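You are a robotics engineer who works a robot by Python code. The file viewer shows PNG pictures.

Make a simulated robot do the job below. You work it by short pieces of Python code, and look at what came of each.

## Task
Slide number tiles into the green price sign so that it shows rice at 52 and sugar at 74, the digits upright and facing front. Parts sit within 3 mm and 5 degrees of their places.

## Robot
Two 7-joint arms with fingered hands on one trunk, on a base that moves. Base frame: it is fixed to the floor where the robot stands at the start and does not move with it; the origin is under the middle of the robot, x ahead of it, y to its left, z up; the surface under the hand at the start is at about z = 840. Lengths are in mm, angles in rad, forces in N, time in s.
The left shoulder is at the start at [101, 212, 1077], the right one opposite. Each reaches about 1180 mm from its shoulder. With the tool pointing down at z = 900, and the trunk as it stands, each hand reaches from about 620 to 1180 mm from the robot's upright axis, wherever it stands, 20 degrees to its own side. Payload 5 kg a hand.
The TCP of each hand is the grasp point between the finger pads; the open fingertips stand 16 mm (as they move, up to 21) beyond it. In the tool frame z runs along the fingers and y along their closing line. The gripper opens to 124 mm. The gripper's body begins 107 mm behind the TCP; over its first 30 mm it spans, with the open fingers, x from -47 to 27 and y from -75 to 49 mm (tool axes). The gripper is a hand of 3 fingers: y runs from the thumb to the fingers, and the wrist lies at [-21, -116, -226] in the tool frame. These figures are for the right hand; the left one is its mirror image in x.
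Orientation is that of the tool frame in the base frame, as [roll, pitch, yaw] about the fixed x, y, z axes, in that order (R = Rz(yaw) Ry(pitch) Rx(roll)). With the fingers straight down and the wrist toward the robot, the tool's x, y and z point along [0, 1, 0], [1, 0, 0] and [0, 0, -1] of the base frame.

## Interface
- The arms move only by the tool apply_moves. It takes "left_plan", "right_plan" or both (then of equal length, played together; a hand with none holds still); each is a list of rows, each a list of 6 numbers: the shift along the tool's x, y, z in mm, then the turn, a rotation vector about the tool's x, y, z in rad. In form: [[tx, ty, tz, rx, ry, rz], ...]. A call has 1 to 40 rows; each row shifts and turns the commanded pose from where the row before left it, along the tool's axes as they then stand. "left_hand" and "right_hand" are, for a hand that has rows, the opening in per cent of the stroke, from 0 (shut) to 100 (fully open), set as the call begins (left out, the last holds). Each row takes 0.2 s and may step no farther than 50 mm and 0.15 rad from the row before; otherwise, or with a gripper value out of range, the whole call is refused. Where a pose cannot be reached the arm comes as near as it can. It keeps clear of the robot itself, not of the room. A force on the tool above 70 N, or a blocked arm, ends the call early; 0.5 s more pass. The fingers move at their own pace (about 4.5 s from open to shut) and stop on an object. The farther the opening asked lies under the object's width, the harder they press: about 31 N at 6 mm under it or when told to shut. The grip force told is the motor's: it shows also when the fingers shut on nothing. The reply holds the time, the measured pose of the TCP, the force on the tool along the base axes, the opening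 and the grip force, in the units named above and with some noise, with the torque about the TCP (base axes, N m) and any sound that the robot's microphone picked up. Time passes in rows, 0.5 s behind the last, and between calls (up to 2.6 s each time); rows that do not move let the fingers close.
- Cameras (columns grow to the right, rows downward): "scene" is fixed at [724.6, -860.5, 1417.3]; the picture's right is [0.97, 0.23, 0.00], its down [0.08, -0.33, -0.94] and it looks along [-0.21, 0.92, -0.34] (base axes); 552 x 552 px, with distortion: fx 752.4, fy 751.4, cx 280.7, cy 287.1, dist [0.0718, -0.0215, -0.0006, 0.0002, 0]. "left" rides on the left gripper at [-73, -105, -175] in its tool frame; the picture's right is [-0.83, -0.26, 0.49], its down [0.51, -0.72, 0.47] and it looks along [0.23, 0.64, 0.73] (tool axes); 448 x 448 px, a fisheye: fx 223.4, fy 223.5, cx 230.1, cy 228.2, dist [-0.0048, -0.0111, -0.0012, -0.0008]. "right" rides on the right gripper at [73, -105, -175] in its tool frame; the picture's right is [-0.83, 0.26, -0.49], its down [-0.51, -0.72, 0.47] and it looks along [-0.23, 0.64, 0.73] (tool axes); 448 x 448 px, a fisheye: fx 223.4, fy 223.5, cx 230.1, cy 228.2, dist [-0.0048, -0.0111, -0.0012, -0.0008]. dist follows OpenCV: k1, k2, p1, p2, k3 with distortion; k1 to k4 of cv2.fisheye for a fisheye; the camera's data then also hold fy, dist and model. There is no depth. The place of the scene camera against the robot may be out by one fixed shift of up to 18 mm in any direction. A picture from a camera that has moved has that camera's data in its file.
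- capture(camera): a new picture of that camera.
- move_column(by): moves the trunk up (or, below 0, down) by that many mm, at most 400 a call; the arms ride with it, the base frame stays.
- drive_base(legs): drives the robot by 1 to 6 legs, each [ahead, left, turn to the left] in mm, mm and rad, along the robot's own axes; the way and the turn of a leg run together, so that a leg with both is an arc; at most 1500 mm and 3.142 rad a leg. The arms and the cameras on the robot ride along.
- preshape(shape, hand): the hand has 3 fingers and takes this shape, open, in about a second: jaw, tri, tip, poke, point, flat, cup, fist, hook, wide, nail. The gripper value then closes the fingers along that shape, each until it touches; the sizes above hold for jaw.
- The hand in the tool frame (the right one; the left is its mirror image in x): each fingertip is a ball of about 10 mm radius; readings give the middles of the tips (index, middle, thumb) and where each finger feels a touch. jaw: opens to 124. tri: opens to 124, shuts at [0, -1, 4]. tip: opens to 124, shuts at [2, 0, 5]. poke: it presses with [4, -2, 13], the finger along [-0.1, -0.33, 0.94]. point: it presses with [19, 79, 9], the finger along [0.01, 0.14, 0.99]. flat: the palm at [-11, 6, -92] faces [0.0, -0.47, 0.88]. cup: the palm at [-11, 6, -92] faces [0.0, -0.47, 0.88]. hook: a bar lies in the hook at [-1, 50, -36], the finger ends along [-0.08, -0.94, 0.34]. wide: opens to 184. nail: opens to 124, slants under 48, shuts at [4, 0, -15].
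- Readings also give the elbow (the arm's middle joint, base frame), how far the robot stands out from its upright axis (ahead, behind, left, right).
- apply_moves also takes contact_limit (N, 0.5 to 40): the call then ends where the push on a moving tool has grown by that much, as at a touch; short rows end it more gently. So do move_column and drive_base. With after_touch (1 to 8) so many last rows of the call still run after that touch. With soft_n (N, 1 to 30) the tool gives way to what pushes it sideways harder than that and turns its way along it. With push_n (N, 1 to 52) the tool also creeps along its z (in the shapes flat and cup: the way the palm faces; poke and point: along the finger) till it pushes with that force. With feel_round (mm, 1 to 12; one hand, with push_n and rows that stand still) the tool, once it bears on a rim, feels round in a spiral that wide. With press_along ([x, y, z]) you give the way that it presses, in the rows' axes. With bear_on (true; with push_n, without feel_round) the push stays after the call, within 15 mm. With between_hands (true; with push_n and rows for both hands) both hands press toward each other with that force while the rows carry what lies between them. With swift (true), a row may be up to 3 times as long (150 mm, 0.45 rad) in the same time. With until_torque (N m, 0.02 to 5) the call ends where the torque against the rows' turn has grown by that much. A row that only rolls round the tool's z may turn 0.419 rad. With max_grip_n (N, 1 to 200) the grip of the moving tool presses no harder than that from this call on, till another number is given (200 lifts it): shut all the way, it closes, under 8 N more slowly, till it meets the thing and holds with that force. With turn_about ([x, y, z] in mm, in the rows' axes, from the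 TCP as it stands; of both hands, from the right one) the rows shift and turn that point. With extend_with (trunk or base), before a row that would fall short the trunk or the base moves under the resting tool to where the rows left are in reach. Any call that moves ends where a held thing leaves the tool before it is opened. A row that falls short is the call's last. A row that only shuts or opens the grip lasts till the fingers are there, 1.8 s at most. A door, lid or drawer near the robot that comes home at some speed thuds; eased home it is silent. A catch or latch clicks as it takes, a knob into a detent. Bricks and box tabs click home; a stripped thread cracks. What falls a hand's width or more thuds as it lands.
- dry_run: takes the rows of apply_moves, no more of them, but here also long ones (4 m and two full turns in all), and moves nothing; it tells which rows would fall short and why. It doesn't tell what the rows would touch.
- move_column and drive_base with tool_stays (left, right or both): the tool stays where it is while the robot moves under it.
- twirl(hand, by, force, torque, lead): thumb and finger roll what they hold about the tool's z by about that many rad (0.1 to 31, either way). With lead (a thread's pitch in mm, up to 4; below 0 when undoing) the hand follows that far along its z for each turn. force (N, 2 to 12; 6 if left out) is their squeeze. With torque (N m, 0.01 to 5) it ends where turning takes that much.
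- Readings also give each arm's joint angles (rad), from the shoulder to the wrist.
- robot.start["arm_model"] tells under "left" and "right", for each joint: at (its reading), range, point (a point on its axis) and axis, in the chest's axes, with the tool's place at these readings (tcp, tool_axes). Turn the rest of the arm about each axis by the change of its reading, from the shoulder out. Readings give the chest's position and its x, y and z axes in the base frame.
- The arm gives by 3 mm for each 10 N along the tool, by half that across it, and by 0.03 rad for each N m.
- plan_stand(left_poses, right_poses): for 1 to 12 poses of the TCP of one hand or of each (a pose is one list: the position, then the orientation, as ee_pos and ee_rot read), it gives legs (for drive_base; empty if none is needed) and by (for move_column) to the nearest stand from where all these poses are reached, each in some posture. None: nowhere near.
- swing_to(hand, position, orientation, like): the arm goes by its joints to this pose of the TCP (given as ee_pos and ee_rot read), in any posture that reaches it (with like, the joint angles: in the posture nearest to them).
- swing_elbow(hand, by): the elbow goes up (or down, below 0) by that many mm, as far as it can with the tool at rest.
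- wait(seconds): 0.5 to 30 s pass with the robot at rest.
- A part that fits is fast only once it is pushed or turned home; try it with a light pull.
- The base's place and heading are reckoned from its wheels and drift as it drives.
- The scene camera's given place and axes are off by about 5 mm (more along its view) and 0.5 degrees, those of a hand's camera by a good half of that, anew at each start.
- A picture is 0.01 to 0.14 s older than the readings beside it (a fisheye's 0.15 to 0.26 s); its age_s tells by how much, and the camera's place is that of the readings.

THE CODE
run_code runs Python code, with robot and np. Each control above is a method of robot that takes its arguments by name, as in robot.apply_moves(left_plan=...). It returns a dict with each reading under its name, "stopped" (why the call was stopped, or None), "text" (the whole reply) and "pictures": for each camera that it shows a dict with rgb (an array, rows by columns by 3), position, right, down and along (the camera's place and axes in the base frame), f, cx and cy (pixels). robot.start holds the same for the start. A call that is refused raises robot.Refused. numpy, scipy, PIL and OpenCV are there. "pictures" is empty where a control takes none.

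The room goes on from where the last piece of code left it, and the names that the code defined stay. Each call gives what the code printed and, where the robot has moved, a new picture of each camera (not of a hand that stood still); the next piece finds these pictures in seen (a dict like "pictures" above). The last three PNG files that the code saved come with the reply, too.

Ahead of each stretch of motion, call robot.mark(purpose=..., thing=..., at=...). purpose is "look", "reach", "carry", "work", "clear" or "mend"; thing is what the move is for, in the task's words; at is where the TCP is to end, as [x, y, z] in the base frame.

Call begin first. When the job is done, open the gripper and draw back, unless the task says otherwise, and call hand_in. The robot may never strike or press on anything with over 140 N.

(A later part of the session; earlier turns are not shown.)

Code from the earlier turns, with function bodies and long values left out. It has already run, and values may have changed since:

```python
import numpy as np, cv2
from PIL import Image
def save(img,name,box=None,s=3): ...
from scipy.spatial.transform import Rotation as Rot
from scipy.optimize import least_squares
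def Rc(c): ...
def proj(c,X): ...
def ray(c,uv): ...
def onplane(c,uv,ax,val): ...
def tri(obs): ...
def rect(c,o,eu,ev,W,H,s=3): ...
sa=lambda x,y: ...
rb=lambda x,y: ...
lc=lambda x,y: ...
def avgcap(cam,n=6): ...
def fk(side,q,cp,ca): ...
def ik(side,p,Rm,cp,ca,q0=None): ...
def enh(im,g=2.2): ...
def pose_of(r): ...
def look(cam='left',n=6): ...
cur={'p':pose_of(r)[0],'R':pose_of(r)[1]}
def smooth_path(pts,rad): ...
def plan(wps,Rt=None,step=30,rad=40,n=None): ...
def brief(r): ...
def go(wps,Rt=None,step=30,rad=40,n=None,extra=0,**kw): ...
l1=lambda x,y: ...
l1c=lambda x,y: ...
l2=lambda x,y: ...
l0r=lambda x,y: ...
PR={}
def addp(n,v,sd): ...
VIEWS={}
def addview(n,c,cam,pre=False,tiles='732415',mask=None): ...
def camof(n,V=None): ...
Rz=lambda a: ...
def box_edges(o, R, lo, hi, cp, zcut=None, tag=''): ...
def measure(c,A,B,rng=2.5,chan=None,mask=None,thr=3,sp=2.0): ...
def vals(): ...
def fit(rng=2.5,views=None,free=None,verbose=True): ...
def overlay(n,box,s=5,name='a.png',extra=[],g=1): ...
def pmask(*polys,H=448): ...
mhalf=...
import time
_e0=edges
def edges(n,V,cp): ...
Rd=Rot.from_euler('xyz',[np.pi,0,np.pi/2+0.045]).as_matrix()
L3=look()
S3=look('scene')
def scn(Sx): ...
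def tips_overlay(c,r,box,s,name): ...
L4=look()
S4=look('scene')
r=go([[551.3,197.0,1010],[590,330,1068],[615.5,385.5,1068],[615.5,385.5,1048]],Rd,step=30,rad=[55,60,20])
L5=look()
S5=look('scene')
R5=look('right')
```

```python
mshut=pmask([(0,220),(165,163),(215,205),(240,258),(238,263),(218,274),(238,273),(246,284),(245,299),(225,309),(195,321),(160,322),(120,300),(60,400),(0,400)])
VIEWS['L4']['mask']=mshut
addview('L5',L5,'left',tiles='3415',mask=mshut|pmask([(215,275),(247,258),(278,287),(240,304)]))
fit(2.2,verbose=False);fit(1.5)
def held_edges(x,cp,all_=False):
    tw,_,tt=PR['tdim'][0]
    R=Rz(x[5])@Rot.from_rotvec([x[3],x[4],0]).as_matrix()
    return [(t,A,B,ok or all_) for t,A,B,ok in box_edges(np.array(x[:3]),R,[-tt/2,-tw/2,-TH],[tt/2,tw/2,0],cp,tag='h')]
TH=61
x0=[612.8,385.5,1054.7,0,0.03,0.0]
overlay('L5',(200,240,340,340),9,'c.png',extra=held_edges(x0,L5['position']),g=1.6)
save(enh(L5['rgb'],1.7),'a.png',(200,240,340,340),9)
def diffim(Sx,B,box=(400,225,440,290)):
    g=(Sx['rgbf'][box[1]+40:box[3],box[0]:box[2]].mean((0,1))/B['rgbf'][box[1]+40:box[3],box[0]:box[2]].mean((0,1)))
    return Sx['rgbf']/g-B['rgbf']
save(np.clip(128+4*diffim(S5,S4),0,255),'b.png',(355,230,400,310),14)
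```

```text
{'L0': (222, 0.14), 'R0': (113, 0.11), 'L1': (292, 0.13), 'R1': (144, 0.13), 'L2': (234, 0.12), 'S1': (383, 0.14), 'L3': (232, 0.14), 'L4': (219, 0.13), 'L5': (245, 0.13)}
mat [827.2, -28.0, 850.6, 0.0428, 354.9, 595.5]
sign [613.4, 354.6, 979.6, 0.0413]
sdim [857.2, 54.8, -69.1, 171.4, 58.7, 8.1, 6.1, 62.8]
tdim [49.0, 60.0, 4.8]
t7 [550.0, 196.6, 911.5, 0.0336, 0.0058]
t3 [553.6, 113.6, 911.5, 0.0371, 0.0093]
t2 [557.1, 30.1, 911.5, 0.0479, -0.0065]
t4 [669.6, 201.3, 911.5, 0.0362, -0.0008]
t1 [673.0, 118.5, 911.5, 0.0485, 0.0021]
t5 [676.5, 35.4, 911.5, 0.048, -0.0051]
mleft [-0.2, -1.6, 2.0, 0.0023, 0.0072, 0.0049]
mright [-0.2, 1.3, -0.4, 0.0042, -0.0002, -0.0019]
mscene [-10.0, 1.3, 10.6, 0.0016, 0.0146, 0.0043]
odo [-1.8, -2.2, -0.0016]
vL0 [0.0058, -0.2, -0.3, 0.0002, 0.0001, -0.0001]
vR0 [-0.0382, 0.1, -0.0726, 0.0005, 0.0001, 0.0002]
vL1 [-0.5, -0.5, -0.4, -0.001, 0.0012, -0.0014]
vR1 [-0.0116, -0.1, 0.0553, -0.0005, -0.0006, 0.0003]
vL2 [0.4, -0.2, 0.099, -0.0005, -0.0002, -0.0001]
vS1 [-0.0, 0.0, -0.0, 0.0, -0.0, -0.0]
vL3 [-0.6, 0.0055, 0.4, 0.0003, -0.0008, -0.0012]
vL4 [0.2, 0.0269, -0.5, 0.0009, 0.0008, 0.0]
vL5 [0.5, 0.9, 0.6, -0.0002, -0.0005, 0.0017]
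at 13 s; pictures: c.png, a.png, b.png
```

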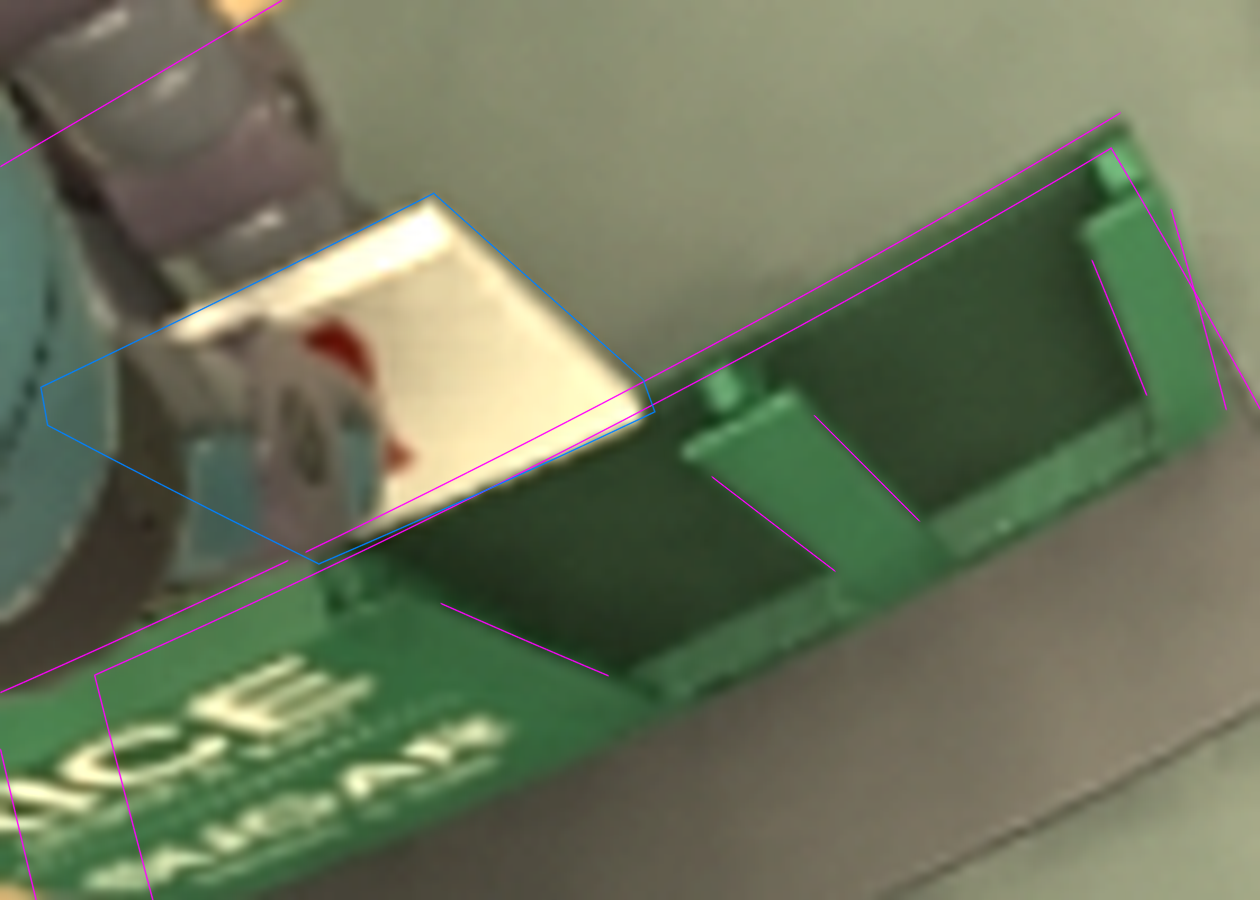

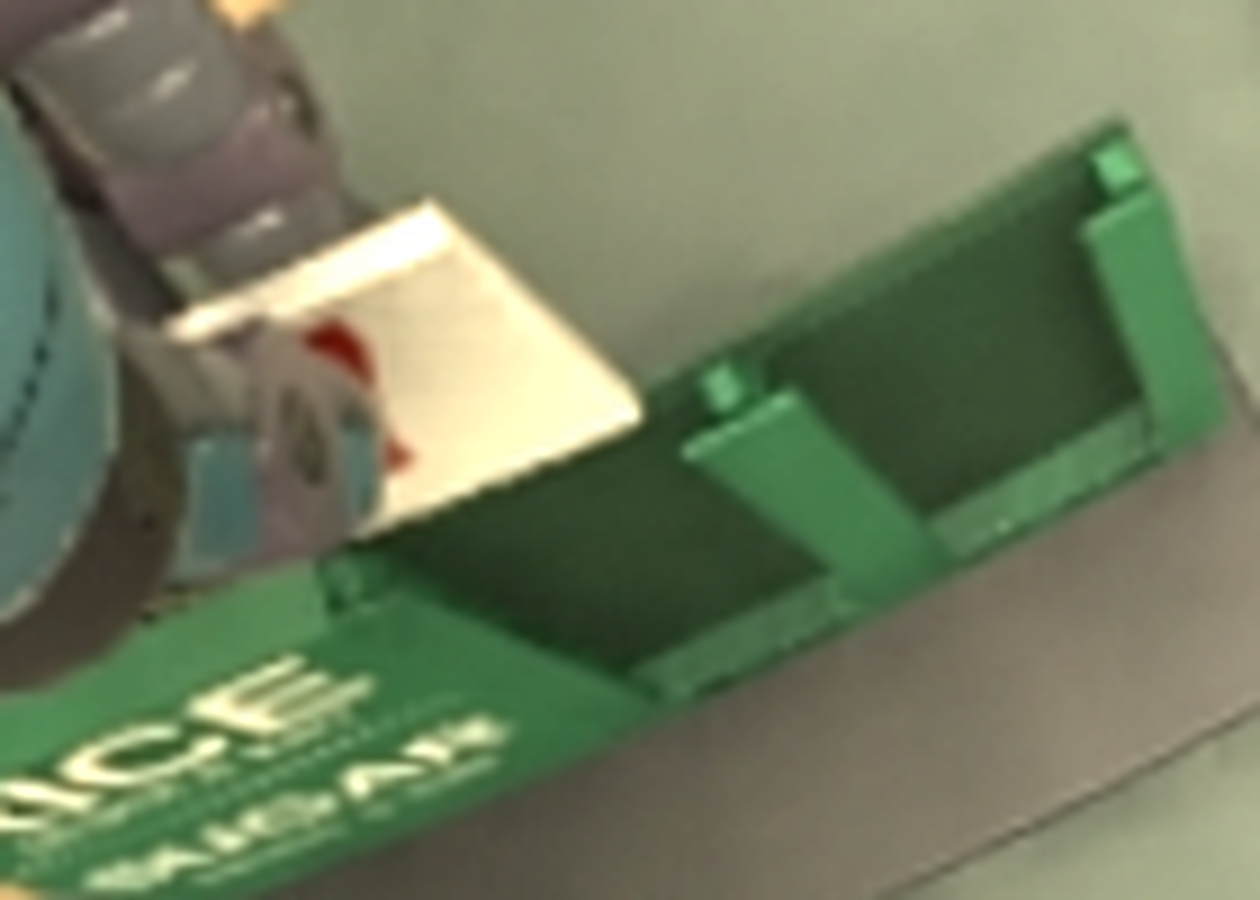

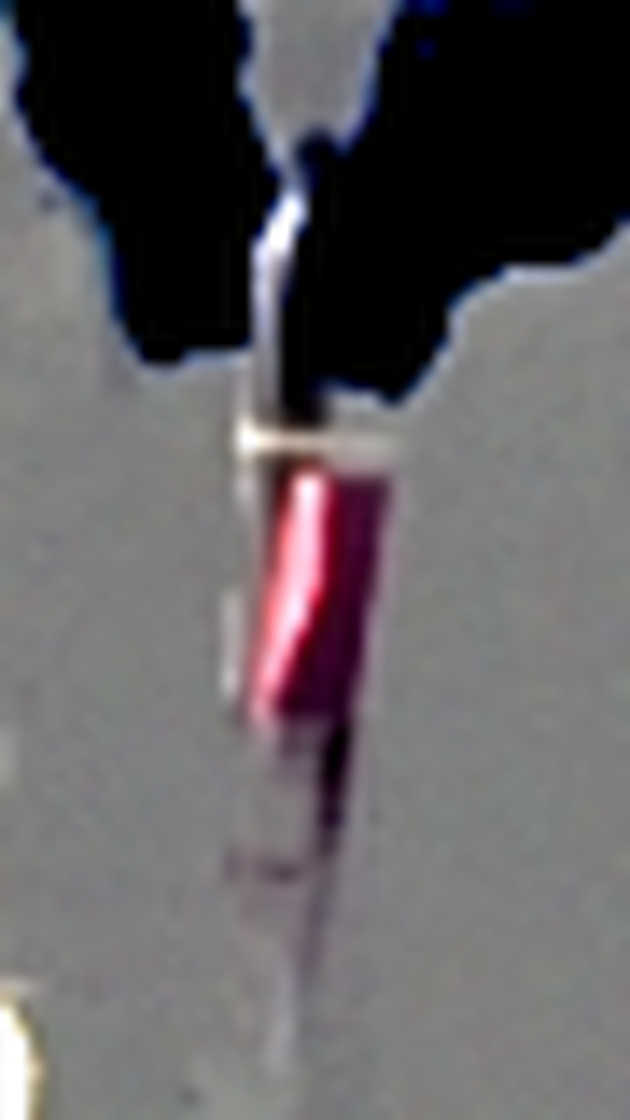

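```python
addp('intr',[0,0,0,0],[.004,1,1,.004])
_c0=camof
def camof(n,V=None):
    V=V or vals(); c=_c0(n,V)
    if VIEWS[n]['cam']=='left':
        i=V['intr']; c['f']=c['f']*(1+i[0]); c['fy']=c['fy']*(1+i[0]); c['cx']=c['cx']+i[1]; c['cy']=c['cy']+i[2]; c['dist']=c['dist']+np.array([i[3],0,0,0])
    return c
for n in VIEWS:
    if n[0]!='S': PR['v'+n][2][:]=[.8,.8,.8,.003,.003,.003]
t0=time.time();fit(1.5);print(time.time()-t0)
def signframe():
    s=PR['sign'][0]; return s[:3],Rz(s[3])
def tosign(X):
    o_,R_=signframe(); return R_.T@(np.array(X)-o_)
l5=lambda x,y:(200+(x+.5)/9-.5,240+(y+.5)/9-.5)
s1=lambda x,y:(355+(x+.5)/16-.5,255+(y+.5)/16-.5)
cL0,cL1,cL5,cS=camof('L0'),camof('L1'),camof('L5'),camof('S1')
for nm,u,v,w,z in (('post1',(170,160),(155,582),(345,580),(338,443)),('post2',(645,158),(482,362),(722,387),(313,597)),('post3',(1118,157),(815,140),(1116,165),(280,800))):
    X,e=tri([(cL0,l0r(*u)),(cL1,l1c(*v)),(cL5,l5(*w)),(cS,s1(*z))]); print(nm,tosign(X),e)
print('floor', tosign(onplane(cL5,l5(1040,460),0,PR['sign'][0][0]+3.3+1.5)))
```

```text
{'L0': (222, 0.16), 'R0': (128, 0.11), 'L1': (292, 0.13), 'R1': (144, 0.12), 'L2': (234, 0.11), 'S1': (380, 0.14), 'L3': (232, 0.12), 'L4': (220, 0.11), 'L5': (248, 0.12)}
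mat [827.9, -26.8, 851.1, 0.0443, 355.3, 595.9]
sign [613.5, 355.9, 978.9, 0.0435]
sdim [857.8, 54.8, -69.1, 171.4, 58.7, 8.1, 6.2, 62.9]
tdim [49.1, 60.0, 4.8]
t7 [550.0, 197.4, 911.4, 0.0347, 0.0038]
t3 [553.6, 114.2, 911.4, 0.0397, 0.004]
t2 [557.2, 30.6, 911.4, 0.0491, -0.0112]
t4 [669.9, 202.4, 911.4, 0.0378, 0.0015]
t1 [673.5, 119.3, 911.4, 0.0499, 0.0019]
t5 [677.1, 36.1, 911.3, 0.0477, -0.0038]
mleft [-0.1, -0.8, 2.1, 0.002, 0.0042, 0.0032]
mright [0.1, 1.2, -0.7, 0.0046, -0.0006, -0.002]
mscene [-8.1, 0.5, 9.1, 0.0018, 0.0132, 0.0044]
odo [-1.2, -1.9, -0.0011]
vL0 [-0.0924, -0.4, -0.5, 0.0005, 0.0008, -0.0008]
vR0 [0.0074, 0.3, -0.3, 0.0005, 0.0001, 0.0006]
vL1 [-1.1, -0.7, -0.6, -0.0009, 0.0008, -0.0013]
vR1 [-0.2, -0.4, 0.3, -0.0002, -0.0023, 0.002]
vL2 [0.5, -0.1, 0.1, -0.0005, 0.0, -0.0007]
vS1 [-0.0, 0.0, -0.0, 0.0, 0.0, -0.0]
vL3 [-0.5, -0.0305, 0.6, -0.0001, -0.0011, -0.0012]
vL4 [0.7, -0.0542, -0.6, 0.0008, 0.0006, -0.0002]
vL5 [0.7, 1.4, 0.9, -0.0005, 0.0003, 0.0014]
intr [-0.0011, 0.0103, 0.1, -0.0012]
7.995302677154541
post1 [-0.  59.  -1.9] [array([-0.3,  0. ]), array([0.4, 0.3]), array([0.5, 0.2]), array([ 0.5, -0.6])]
post2 [-0.2  0.   0.1] [array([-0.1, -0.2]), array([0.2, 0.1]), array([0.1, 0.2]), array([ 0.2, -0.2])]
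post3 [ -0.  -59.1  -0.6] [array([-0.1, -0.4]), array([0.2, 0.4]), array([0.2, 0.2]), array([ 0.3, -0.3])]
floor [   3.5  -29.3 -111.5]
at 13 s; pictures: none, as the robot has not moved
```

```python
TH=60.2
def fit_held(cl,cs,x0,mask=mshut,show=True,zmin=-1e9):
    x=np.array(x0,float); mu=x.copy(); sd=np.array([1.5,2,1.5,.03,.08,.05])
    use={'l':{('h',1,1,1):(0,.6),('h',2,1,0):(0,.9),('h',1,0,0):(0,.85),('h',1,0,1):(0,.35)},
         's':{('h',2,1,1):(0,.25),('h',1,1,0):(0.1,1),('h',2,0,0):(0.05,1),('h',1,0,1):(0,.5)}}
    for rng in (3,1.5,1.2):
        M=[]
        for key,c,mk in (('l',cl,mask),('s',cs,None)):
            for t,A,B,ok in held_edges(x,c['position']):
                if t in use[key]:
                    s0,s1_=use[key][t]
                    for s,u,nr in measure(c,A+s0*(B-A),A+s1_*(B-A),rng if key=='l' and t!=('h',1,0,1) else min(rng,1.5),[.5,.2,.3],mk,thr=2.5,sp=1.2):
                        ss=s0+s*(s1_-s0)
                        if (A+ss*(B-A))[2]>zmin: M.append((key,t,ss,u,nr))
        def res(x,raw=False):
            E={t:(A,B) for t,A,B,ok in held_edges(x,cl['position'])}
            e=np.array([(proj(cl if k=='l' else cs,E[t][0]+s*(E[t][1]-E[t][0]))-u)@nr for k,t,s,u,nr in M])
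            if raw: return e
            e=e/.3; return np.r_[np.sign(e)*np.sqrt(np.log1p(e*e)),(x-mu)/sd]
        rr=least_squares(res,x,x_scale=sd); x=rr.x
    e=res(x,True)
    if show:
        for k in use:
            for t in use[k]:
                ee=[v for v,m in zip(e,M) if m[0]==k and m[1]==t]
                if ee: print(k,t,len(ee),round(np.mean(ee),2),round(np.std(ee),2))
        print('sd',np.round(np.sqrt(np.diag(np.linalg.inv(rr.jac.T@rr.jac))),3).tolist())
    R=Rz(x[5])@Rot.from_rotvec([x[3],x[4],0]).as_matrix()
    print('x',np.round(x,3).tolist(),'\n top in sign',tosign(x[:3]),'bottom in sign',tosign(x[:3]+R@[0,0,-TH]),'rot in sign',np.round(Rot.from_matrix(signframe()[1].T@R).as_rotvec(),3).tolist())
    return x,R
def draw(c,EE,box,s,name,g=1.3):
    im=np.array(Image.fromarray(enh(c['rgb'],g)).crop(box).resize(((box[2]-box[0])*s,(box[3]-box[1])*s),Image.LANCZOS))
    for tag,A,B,ok in EE:
        if ok:
            u=(proj(c,A+np.linspace(0,1,25)[:,None]*(B-A))-box[:2]+.5)*s-.5
            cv2.polylines(im,[(u*16).round().astype(np.int32)],False,(0,100,255) if tag[0]=='h' else (255,0,255),1,cv2.LINE_AA,4)
    Image.fromarray(im).save(name)
def mouth(yc):
    o_,R_=signframe(); q=[o_+R_@np.array([a_,yc+b_,0]) for a_,b_ in ((-2.5,-24.5),(2.5,-24.5),(2.5,24.5),(-2.5,24.5))]
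    return [(('m',i),q[i],q[(i+1)%4],True) for i in range(4)]
xh,Rh=fit_held(camof('L5'),scn(S5),[613,386.3,1056,0,0.02,-0.02])
draw(camof('L5'),held_edges(xh,L5['position'])+mouth(29.5),(200,245,300,320),12,'a.png')
draw(scn(S5),held_edges(xh,S5['position'])+mouth(29.5),(355,230,400,310),14,'b.png',1.1)
print(L5['position'],pose_of(r)[0]+pose_of(r)[1]@[-73,-105,-175])
```

```text
l ('h', 1, 1, 1) 23 -0.09 0.1
l ('h', 2, 1, 0) 21 0.0 0.06
l ('h', 1, 0, 0) 20 0.01 0.08
l ('h', 1, 0, 1) 12 0.28 0.08
s ('h', 2, 0, 0) 22 -0.08 0.37
sd [0.261, 0.21, 0.365, 0.006, 0.002, 0.007]
x [613.823, 387.92, 1052.576, 0.022, 0.03, -0.03] 
 top in sign [ 1.7 32.  73.7] bottom in sign [-0.  33.5 13.5] rot in sign [0.023, 0.029, -0.073]
[ 510.6  309.6 1223. ] [ 512.9  308.9 1222.6]
at 13 s; pictures: a.png, b.png
```

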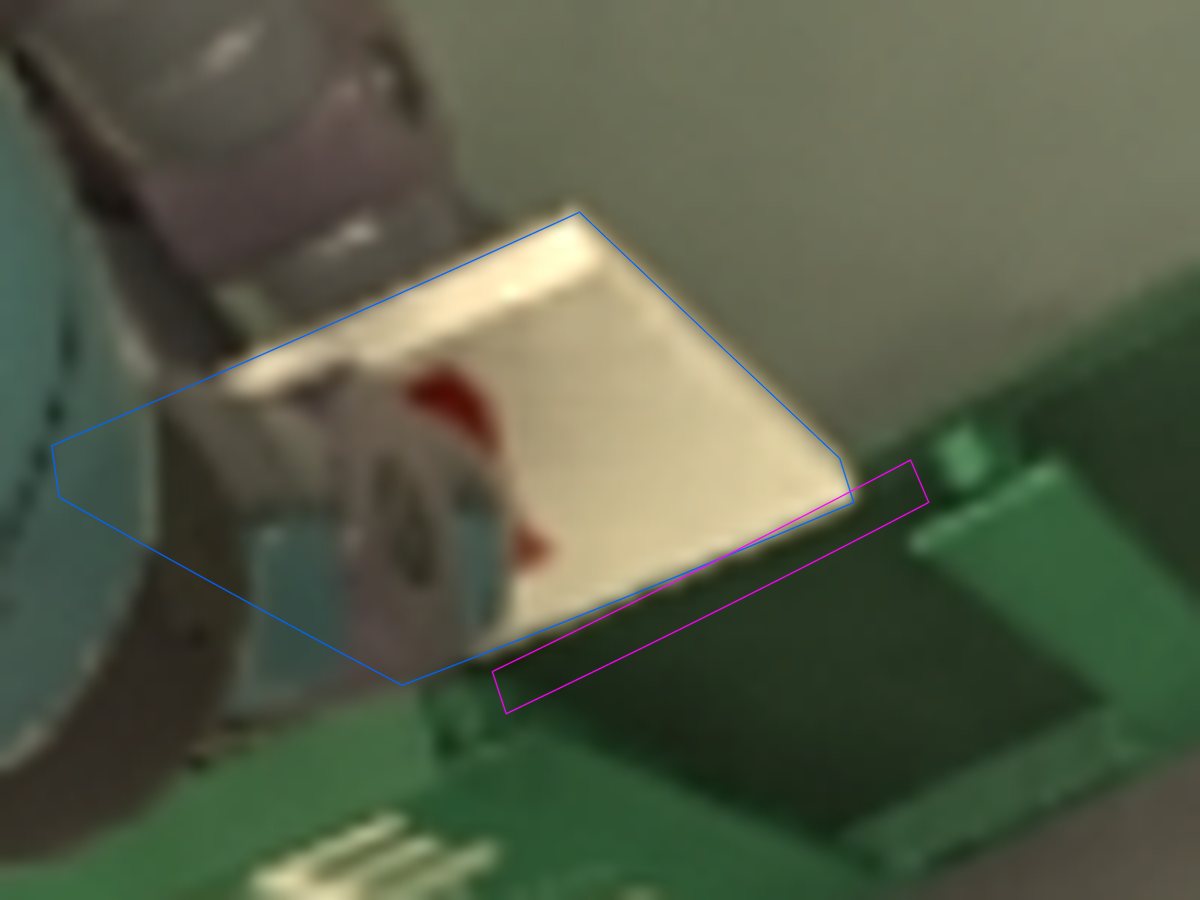

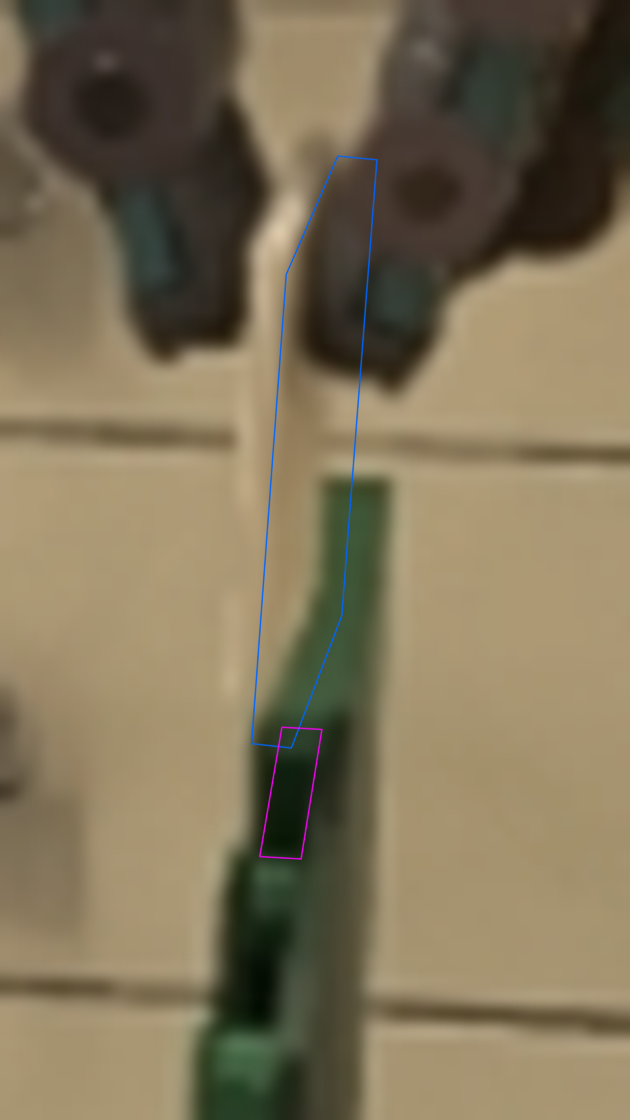

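```python
xh,Rh=fit_held(camof('L5'),scn(S5),[610.6,386,1057.5,0.0,0.02,-0.02])
draw(camof('L5'),held_edges(xh,L5['position'])+mouth(29.5),(200,245,300,320),12,'a.png')
draw(scn(S5),held_edges(xh,S5['position'])+mouth(29.5),(355,230,400,310),14,'b.png',1.1)
cR=camof('R1');cR['rgb']=R5['rgb']
print(proj(cR,xh[:3]))
```

```text
l ('h', 1, 1, 1) 23 -0.05 0.09
l ('h', 2, 1, 0) 21 0.01 0.06
l ('h', 1, 0, 0) 19 0.0 0.08
l ('h', 1, 0, 1) 12 0.05 0.09
s ('h', 2, 1, 1) 6 0.13 0.06
s ('h', 1, 1, 0) 7 -0.24 0.06
s ('h', 2, 0, 0) 12 0.14 0.46
sd [0.159, 0.181, 0.263, 0.005, 0.002, 0.005]
x [609.904, 386.083, 1059.185, 0.027, 0.011, -0.029] 
 top in sign [-2.3 30.3 80.3] bottom in sign [-2.8 32.  20.1] rot in sign [0.027, 0.01, -0.073]
[  9.2 115.6]
at 13 s; pictures: a.png, b.png
```

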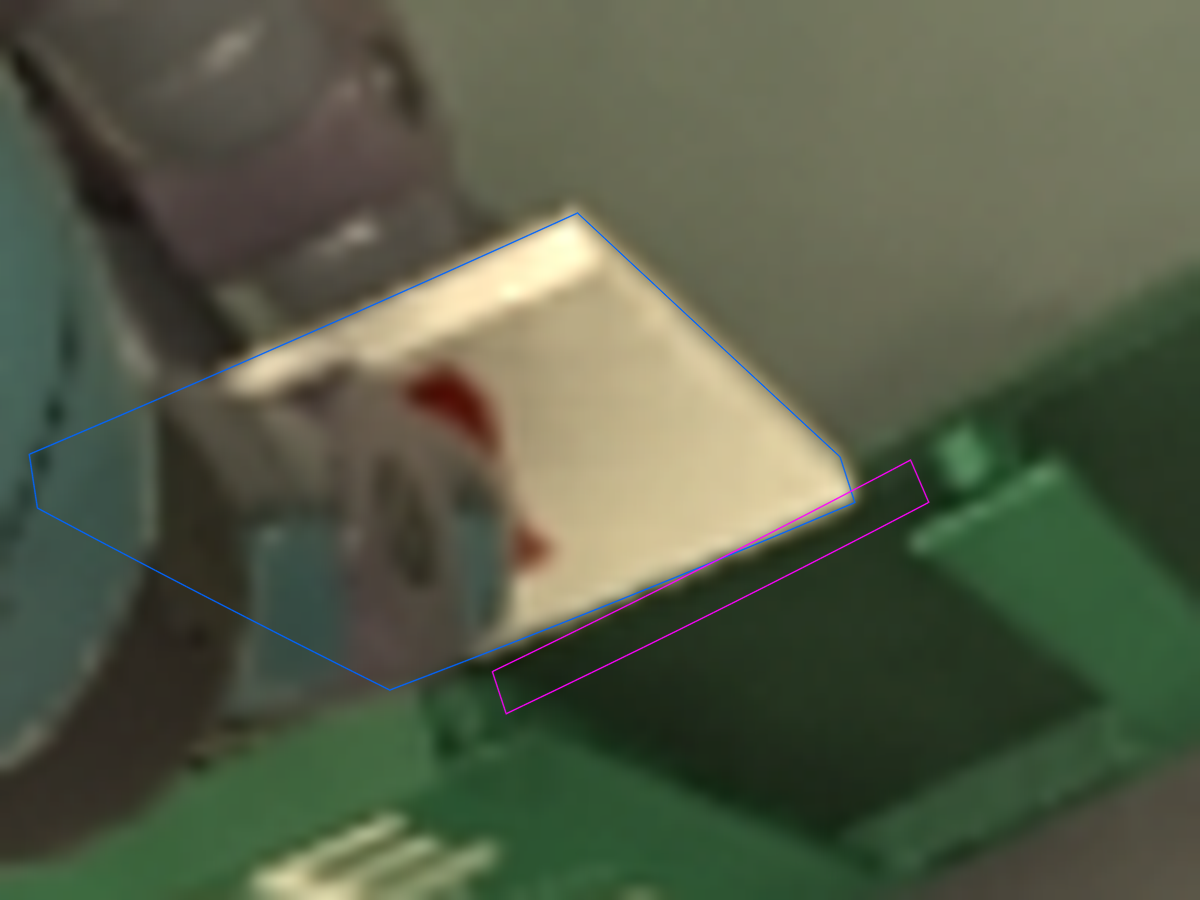

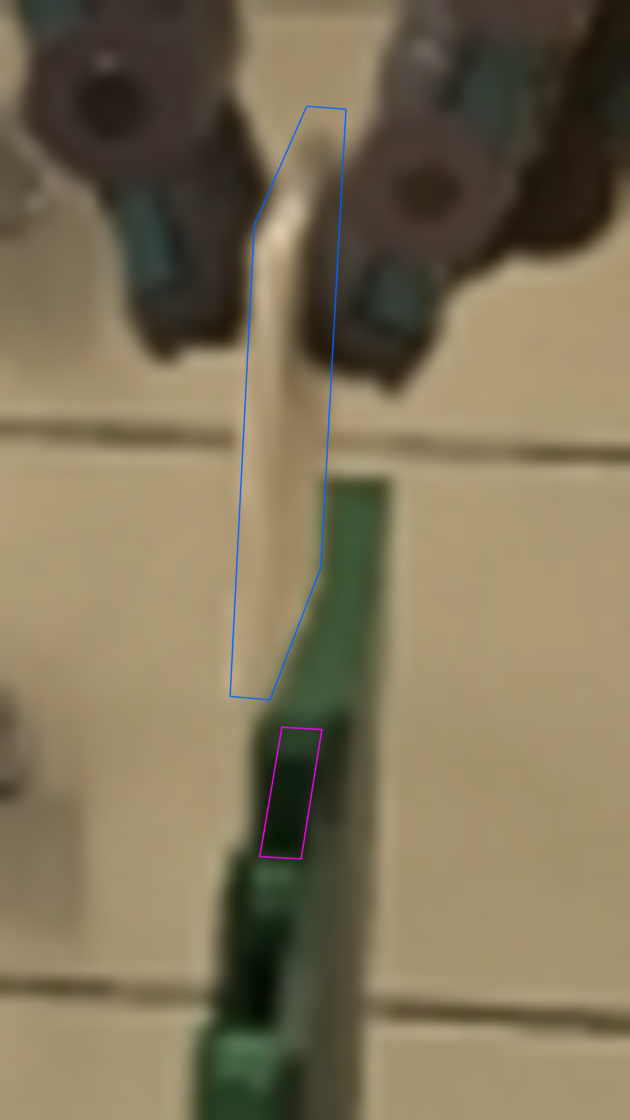

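```python
def correct(bot_sign,rot_sign,target_sign,r):
    o_,R_=signframe()
    dR=R_@Rot.from_rotvec(-np.array(rot_sign,float)).as_matrix()@R_.T
    B=o_+R_@np.array(bot_sign,float); T=o_+R_@np.array(target_sign,float)
    return T+dR@(cur['p']-B), dR@cur['R']
p,Rt=correct([-2.6,32.2,18.5],[0.024,0.012,-0.072],[0,29.5,4],r); print(p)
robot.mark(purpose="carry",thing="number tile 7",at=[float(p[0]),float(p[1]),998])
r=go([p],Rt,n=4)
L6=look();S6=look('scene')
def addlocal(n,c,tiles,mask):
    addview(n,c,'left',tiles=tiles,mask=mask); PR['v'+n][2][:]=[1.5,1.5,1.5,.005,.005,.005]
    PR['v'+n][0][:]=PR['vL5'][0]
    for g in (2.5,1.5): fit(g,[n],['v'+n],verbose=g<2)
mheld=mshut|pmask([(215,275),(247,258),(278,287),(240,304)])
addlocal('L6',L6,'415',mheld)
o_,R_=signframe()
xh,Rh=fit_held(camof('L6'),scn(S6),list(o_+R_@[0,29.5,4+TH])+[0,0,0.043])
draw(camof('L6'),held_edges(xh,L6['position'])+mouth(29.5),(200,245,300,320),12,'a.png')
draw(scn(S6),held_edges(xh,S5['position'])+mouth(29.5),(355,230,400,310),14,'b.png',1.1)
```

```text
[ 617.7  384.5 1033.6]
{'stopped': None, 'clock': 14.1, 'left_ee_pos': [616.3, 384.7, 1033.4], 'left_ee_rot': [3.125, 0.032, 1.689], 'left_force': [0.4, 0.5, -0.5], 'left_ft_torque': [0.04, -0.02, 0.01], 'left_gripper_width': 0.2, 'left_gripper_force': 15.0, 'left_fingertips': [[-9.0, 6.0, 5.7], [16.4, 8.9, 4.0], [0.1, -12.4, 3.0]], 'left_joint angles': [1.78, 0.99, -0.504, 1.536, 1.011, -1.613, 0.353], 'left_elbow': [147.6, 473.3, 991.1], 'chest position': [-136.7, -126.2, 1090.0]}
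  > left_touch: [[-8.6, -1.3, 5.0], [16.2, 1.7, 4.2], [-1.3, -4.8, 3.8]]
  > left joints allow a turn about the tool's z of: [1.745, -2.443]
{'L6': (234, 0.14)}
vL6 [0.046, 1.1, 0.7, 0.0049, 0.0007, -0.0107]
l ('h', 1, 1, 1) 23 -0.08 0.1
l ('h', 2, 1, 0) 21 -0.0 0.06
l ('h', 1, 0, 0) 19 0.02 0.08
l ('h', 1, 0, 1) 12 0.1 0.09
s ('h', 2, 1, 1) 6 0.23 0.2
s ('h', 1, 1, 0) 7 -0.11 0.06
s ('h', 2, 0, 0) 24 0.04 0.45
sd [0.164, 0.183, 0.262, 0.005, 0.002, 0.005]
x [611.558, 384.203, 1044.033, 0.014, -0.006, 0.043] 
 top in sign [-0.7 28.4 65.1] bottom in sign [-0.4 29.2  4.9] rot in sign [0.014, -0.006, -0.001]
at 14 s; pictures: scene, left, a.png, b.png
```

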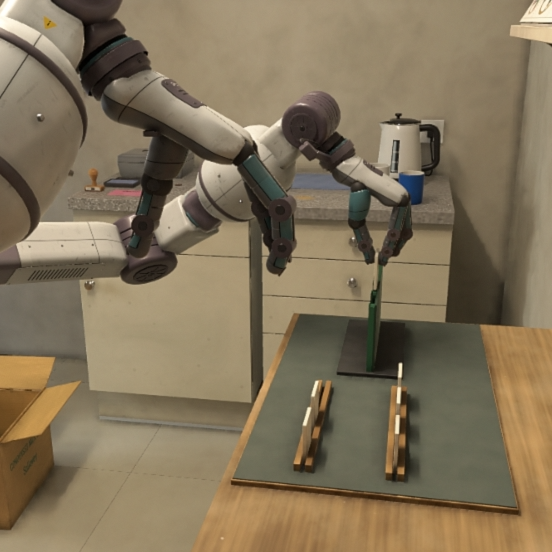

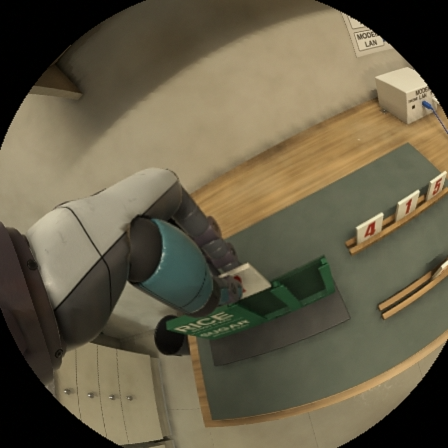

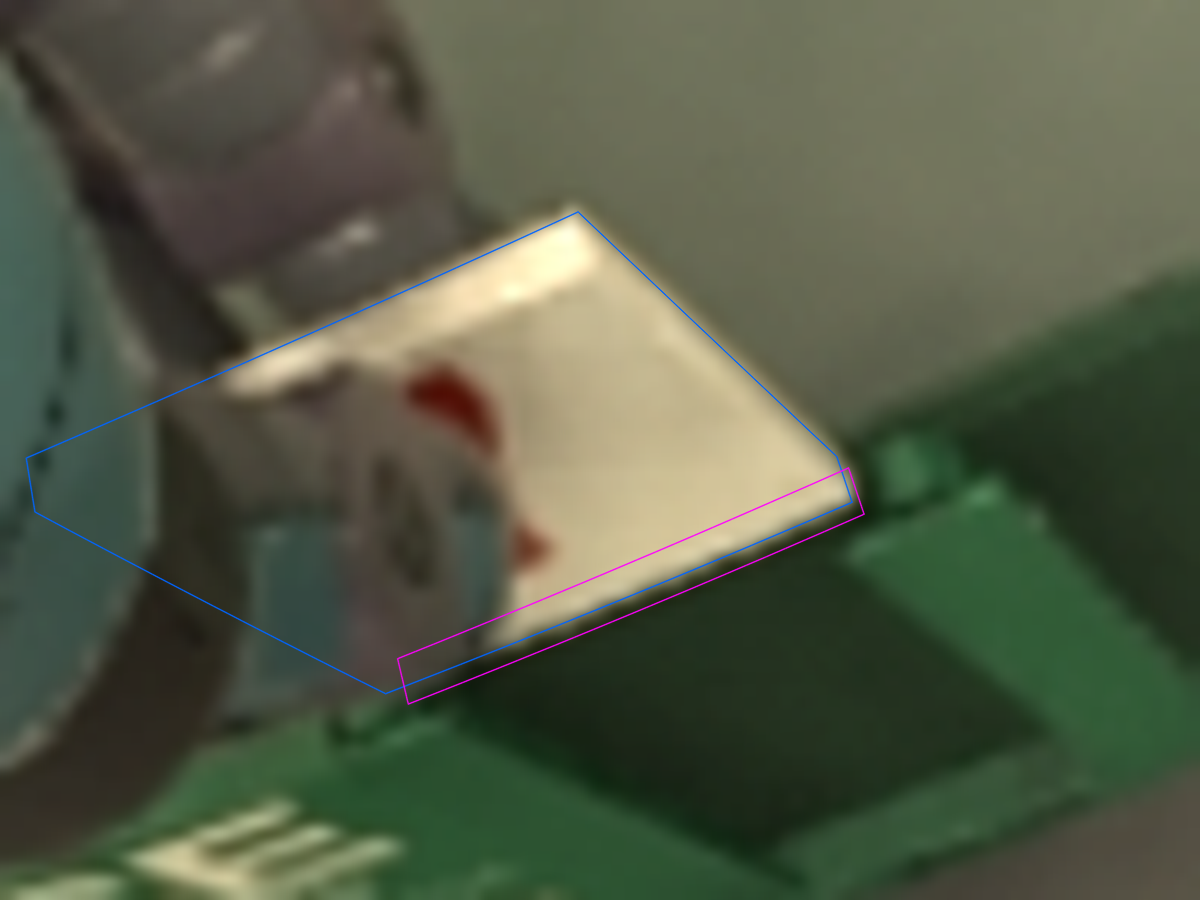

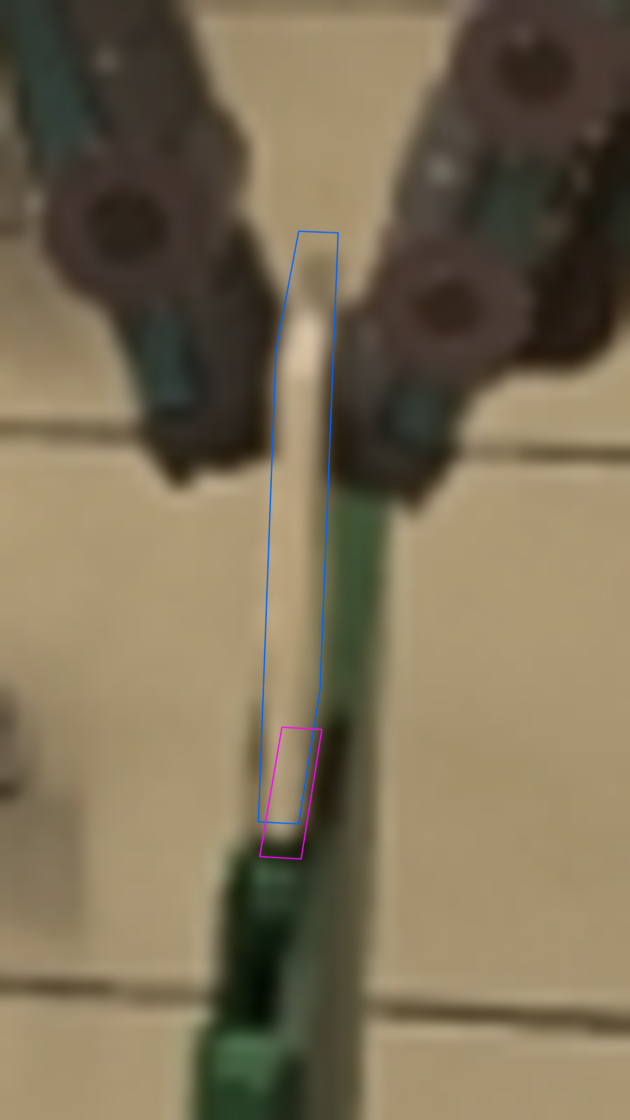

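```python
p=cur['p']+[0.4,0,-35]
robot.mark(purpose="carry",thing="number tile 7",at=[float(v) for v in p])
r=go([p],n=7,contact_limit=4)
L7=look();S7=look('scene')
save(enh(L7['rgb'],1.5),'a.png',(200,245,320,335),10);save(enh(S7['rgb'],1.3),'b.png',(345,250,410,330),12)
```

```text
{'stopped': None, 'clock': 16.0, 'left_ee_pos': [615.7, 386.2, 999.7], 'left_ee_rot': [3.124, 0.03, 1.69], 'left_force': [0.7, 0.9, -0.2], 'left_ft_torque': [0.0, 0.0, 0.01], 'left_gripper_width': 0.2, 'left_gripper_force': 14.9, 'left_fingertips': [[-9.4, 5.7, 5.3], [16.5, 9.3, 4.9], [0.1, -12.4, 3.0]], 'left_joint angles': [1.71, 1.005, -0.496, 1.562, 1.009, -1.562, 0.365], 'left_elbow': [133.3, 478.0, 976.3], 'chest position': [-136.7, -126.3, 1090.0]}
  > left_touch: [[-7.9, -1.5, 5.5], [15.8, 0.8, 4.2], [-1.4, -4.9, 3.6]]
  > left joints allow a turn about the tool's z of: [1.745, -2.618]
at 16 s; pictures: scene, left, a.png, b.png
```

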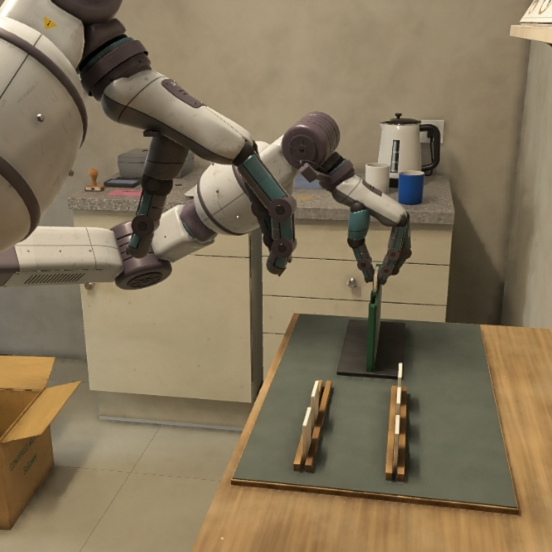

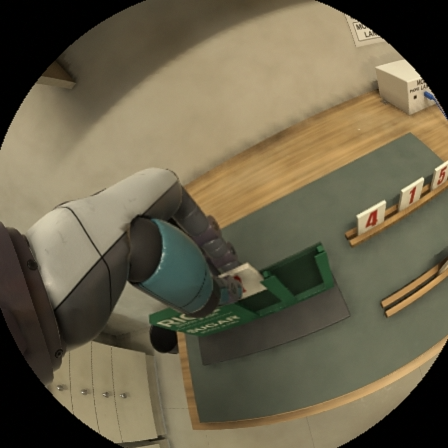

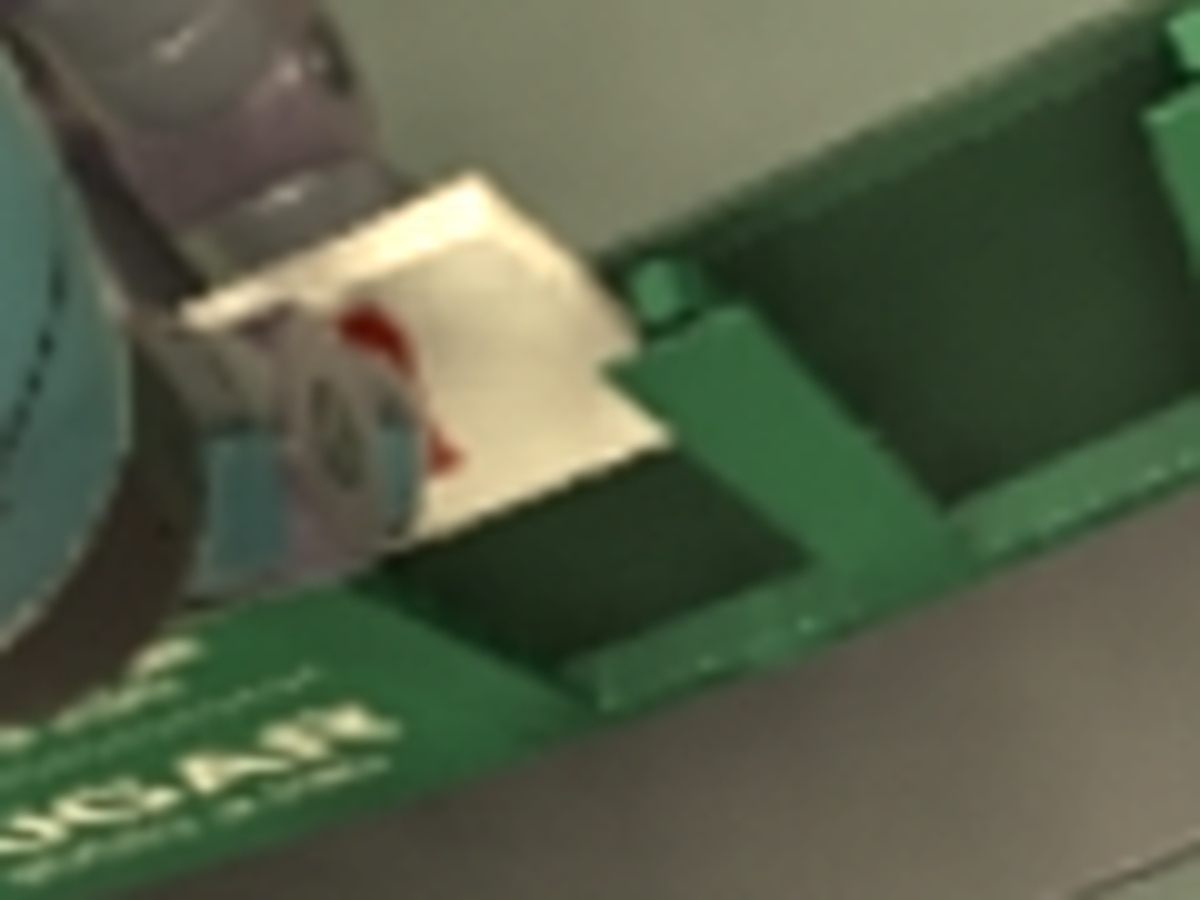

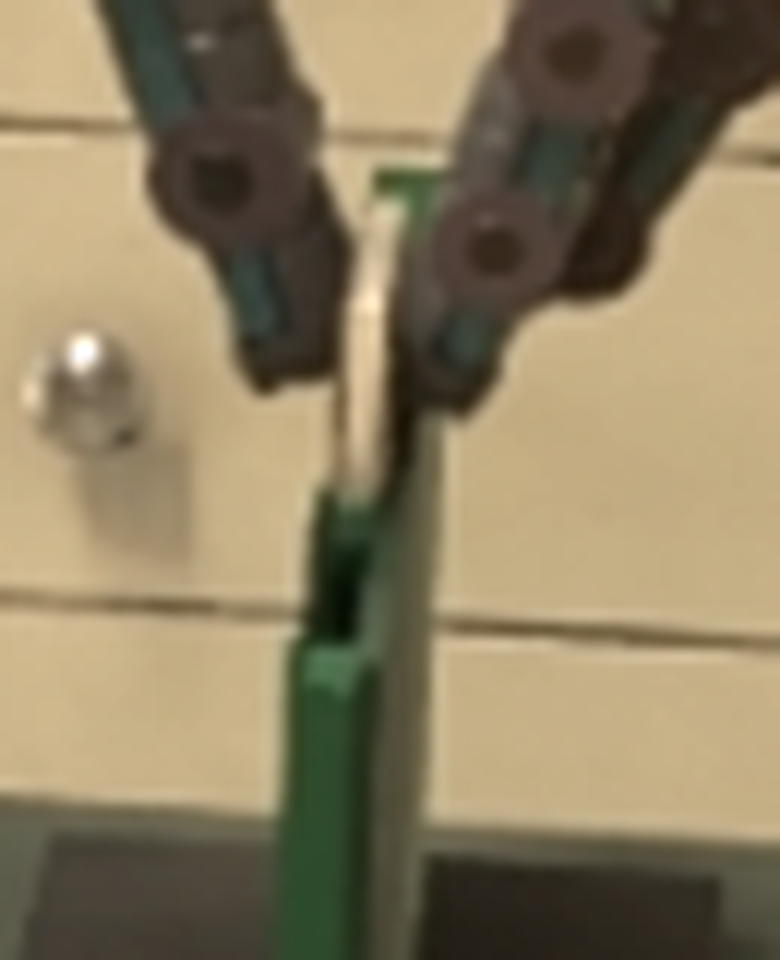

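```python
Rins=cur['R'].copy(); pins=cur['p'].copy()
robot.mark(purpose="clear",thing="number tile 7",at=[float(v) for v in cur['p']])
r=robot.apply_moves(left_plan=[[0]*6],left_hand=24); brief(r)
L8=look(n=3)
save(enh(L8['rgb'],1.5),'a.png',(200,245,320,335),10)
```

```text
{'stopped': None, 'clock': 17.6, 'left_ee_pos': [615.7, 386.0, 999.9], 'left_ee_rot': [3.126, 0.032, 1.688], 'left_force': [0.6, 0.7, -0.9], 'left_ft_torque': [0.01, 0.01, 0.0], 'left_gripper_width': 30.2, 'left_gripper_force': 0.0, 'left_fingertips': [[-9.7, 24.0, 4.9], [16.7, 23.8, 5.1], [-0.2, -25.9, 4.8]], 'left_joint angles': [1.71, 1.005, -0.496, 1.56, 1.009, -1.562, 0.365], 'left_elbow': [133.6, 478.5, 976.0], 'chest position': [-136.7, -126.3, 1090.1]}
  > left_mean force: [-0.05, 0.1, -0.16]
  > right_mean force: [-0.08, -0.18, 0.1]
  > left joints allow a turn about the tool's z of: [1.745, -2.618]
at 18 s; pictures: scene, left, a.png
```

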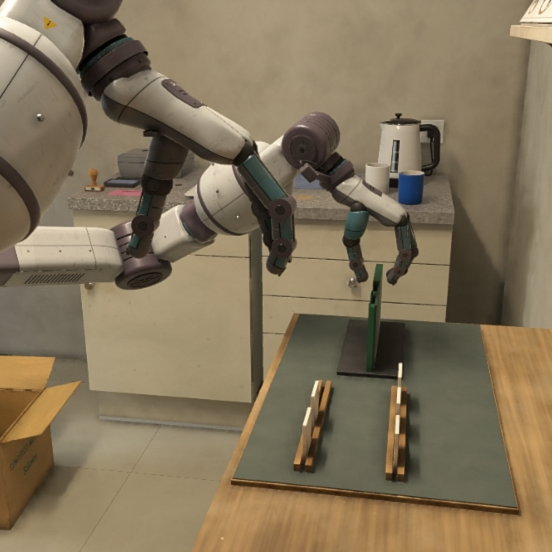

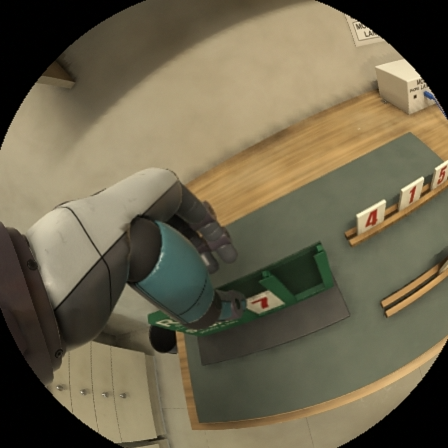

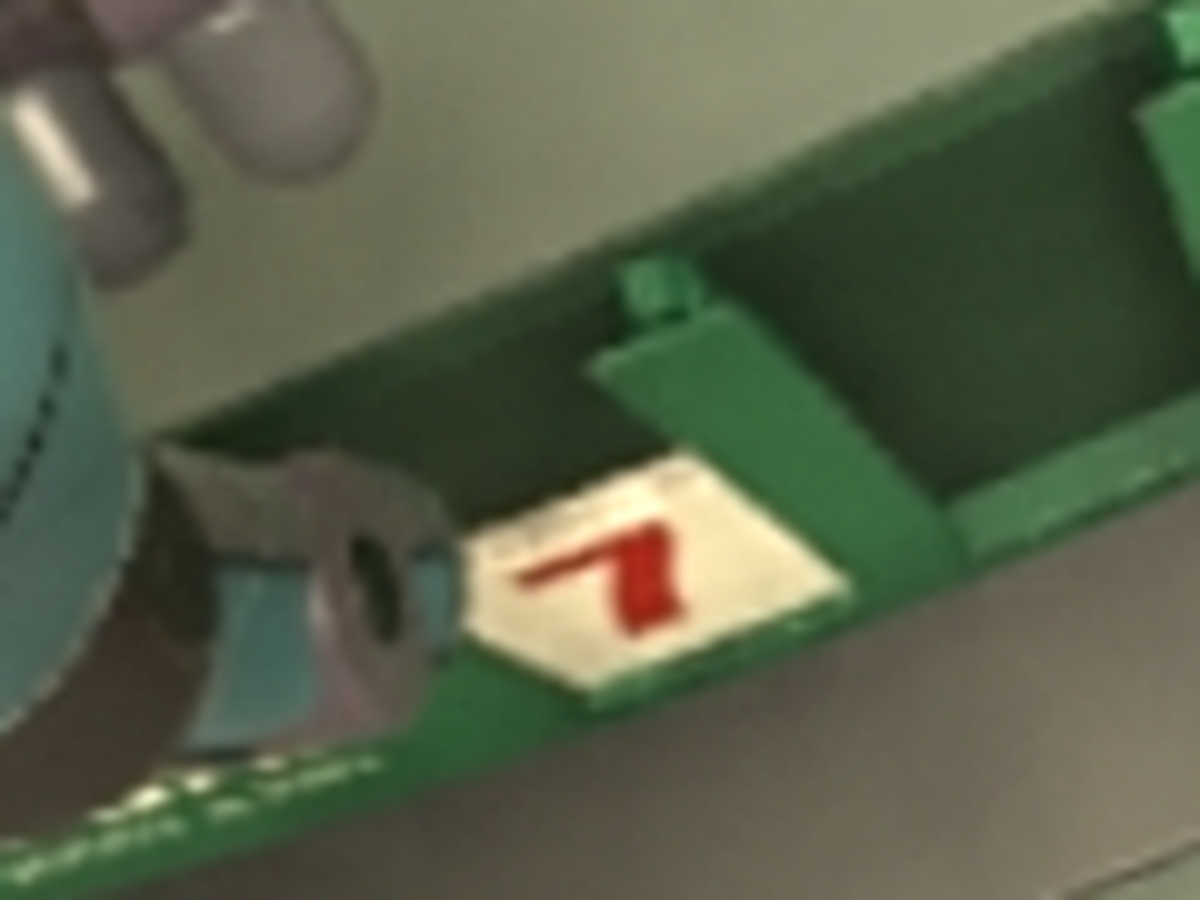

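```python
Rg=Rot.from_euler('xyz',[np.pi,0.0,np.pi/2+0.045+0.06]).as_matrix()
robot.mark(purpose="reach",thing="number tile 4",at=[674,202,903])
r=go([[630,355,1020],[674,202,1005],[674,202,903]],Rg,step=30,rad=[20,55])
L9=look(n=3);S9=look('scene',3)
addview('L9',L9,'left',tiles='3215',mask=mhalf)
tips_overlay(scn(S9),r,(355,320,445,420),10,'b.png');tips_overlay(camof('L9'),r,(180,230,280,330),10,'c.png')
```

```text
{'stopped': None, 'clock': 20.9, 'left_ee_pos': [674.3, 202.8, 903.4], 'left_ee_rot': [3.133, 0.001, 1.682], 'left_force': [-0.1, 0.3, -0.1], 'left_ft_torque': [-0.04, -0.01, 0.01], 'left_gripper_width': 30.2, 'left_gripper_force': 0.0, 'left_fingertips': [[-9.7, 24.0, 4.9], [16.7, 23.8, 5.1], [-0.2, -25.9, 4.8]], 'left_joint angles': [1.695, 0.766, -0.668, 1.62, 0.782, -1.548, 0.595], 'left_elbow': [210.0, 397.7, 925.4], 'chest position': [-136.6, -126.2, 1089.5]}
  > left joints allow a turn about the tool's z of: [2.269, -2.793]
at 21 s; pictures: scene, left, b.png, c.png
```

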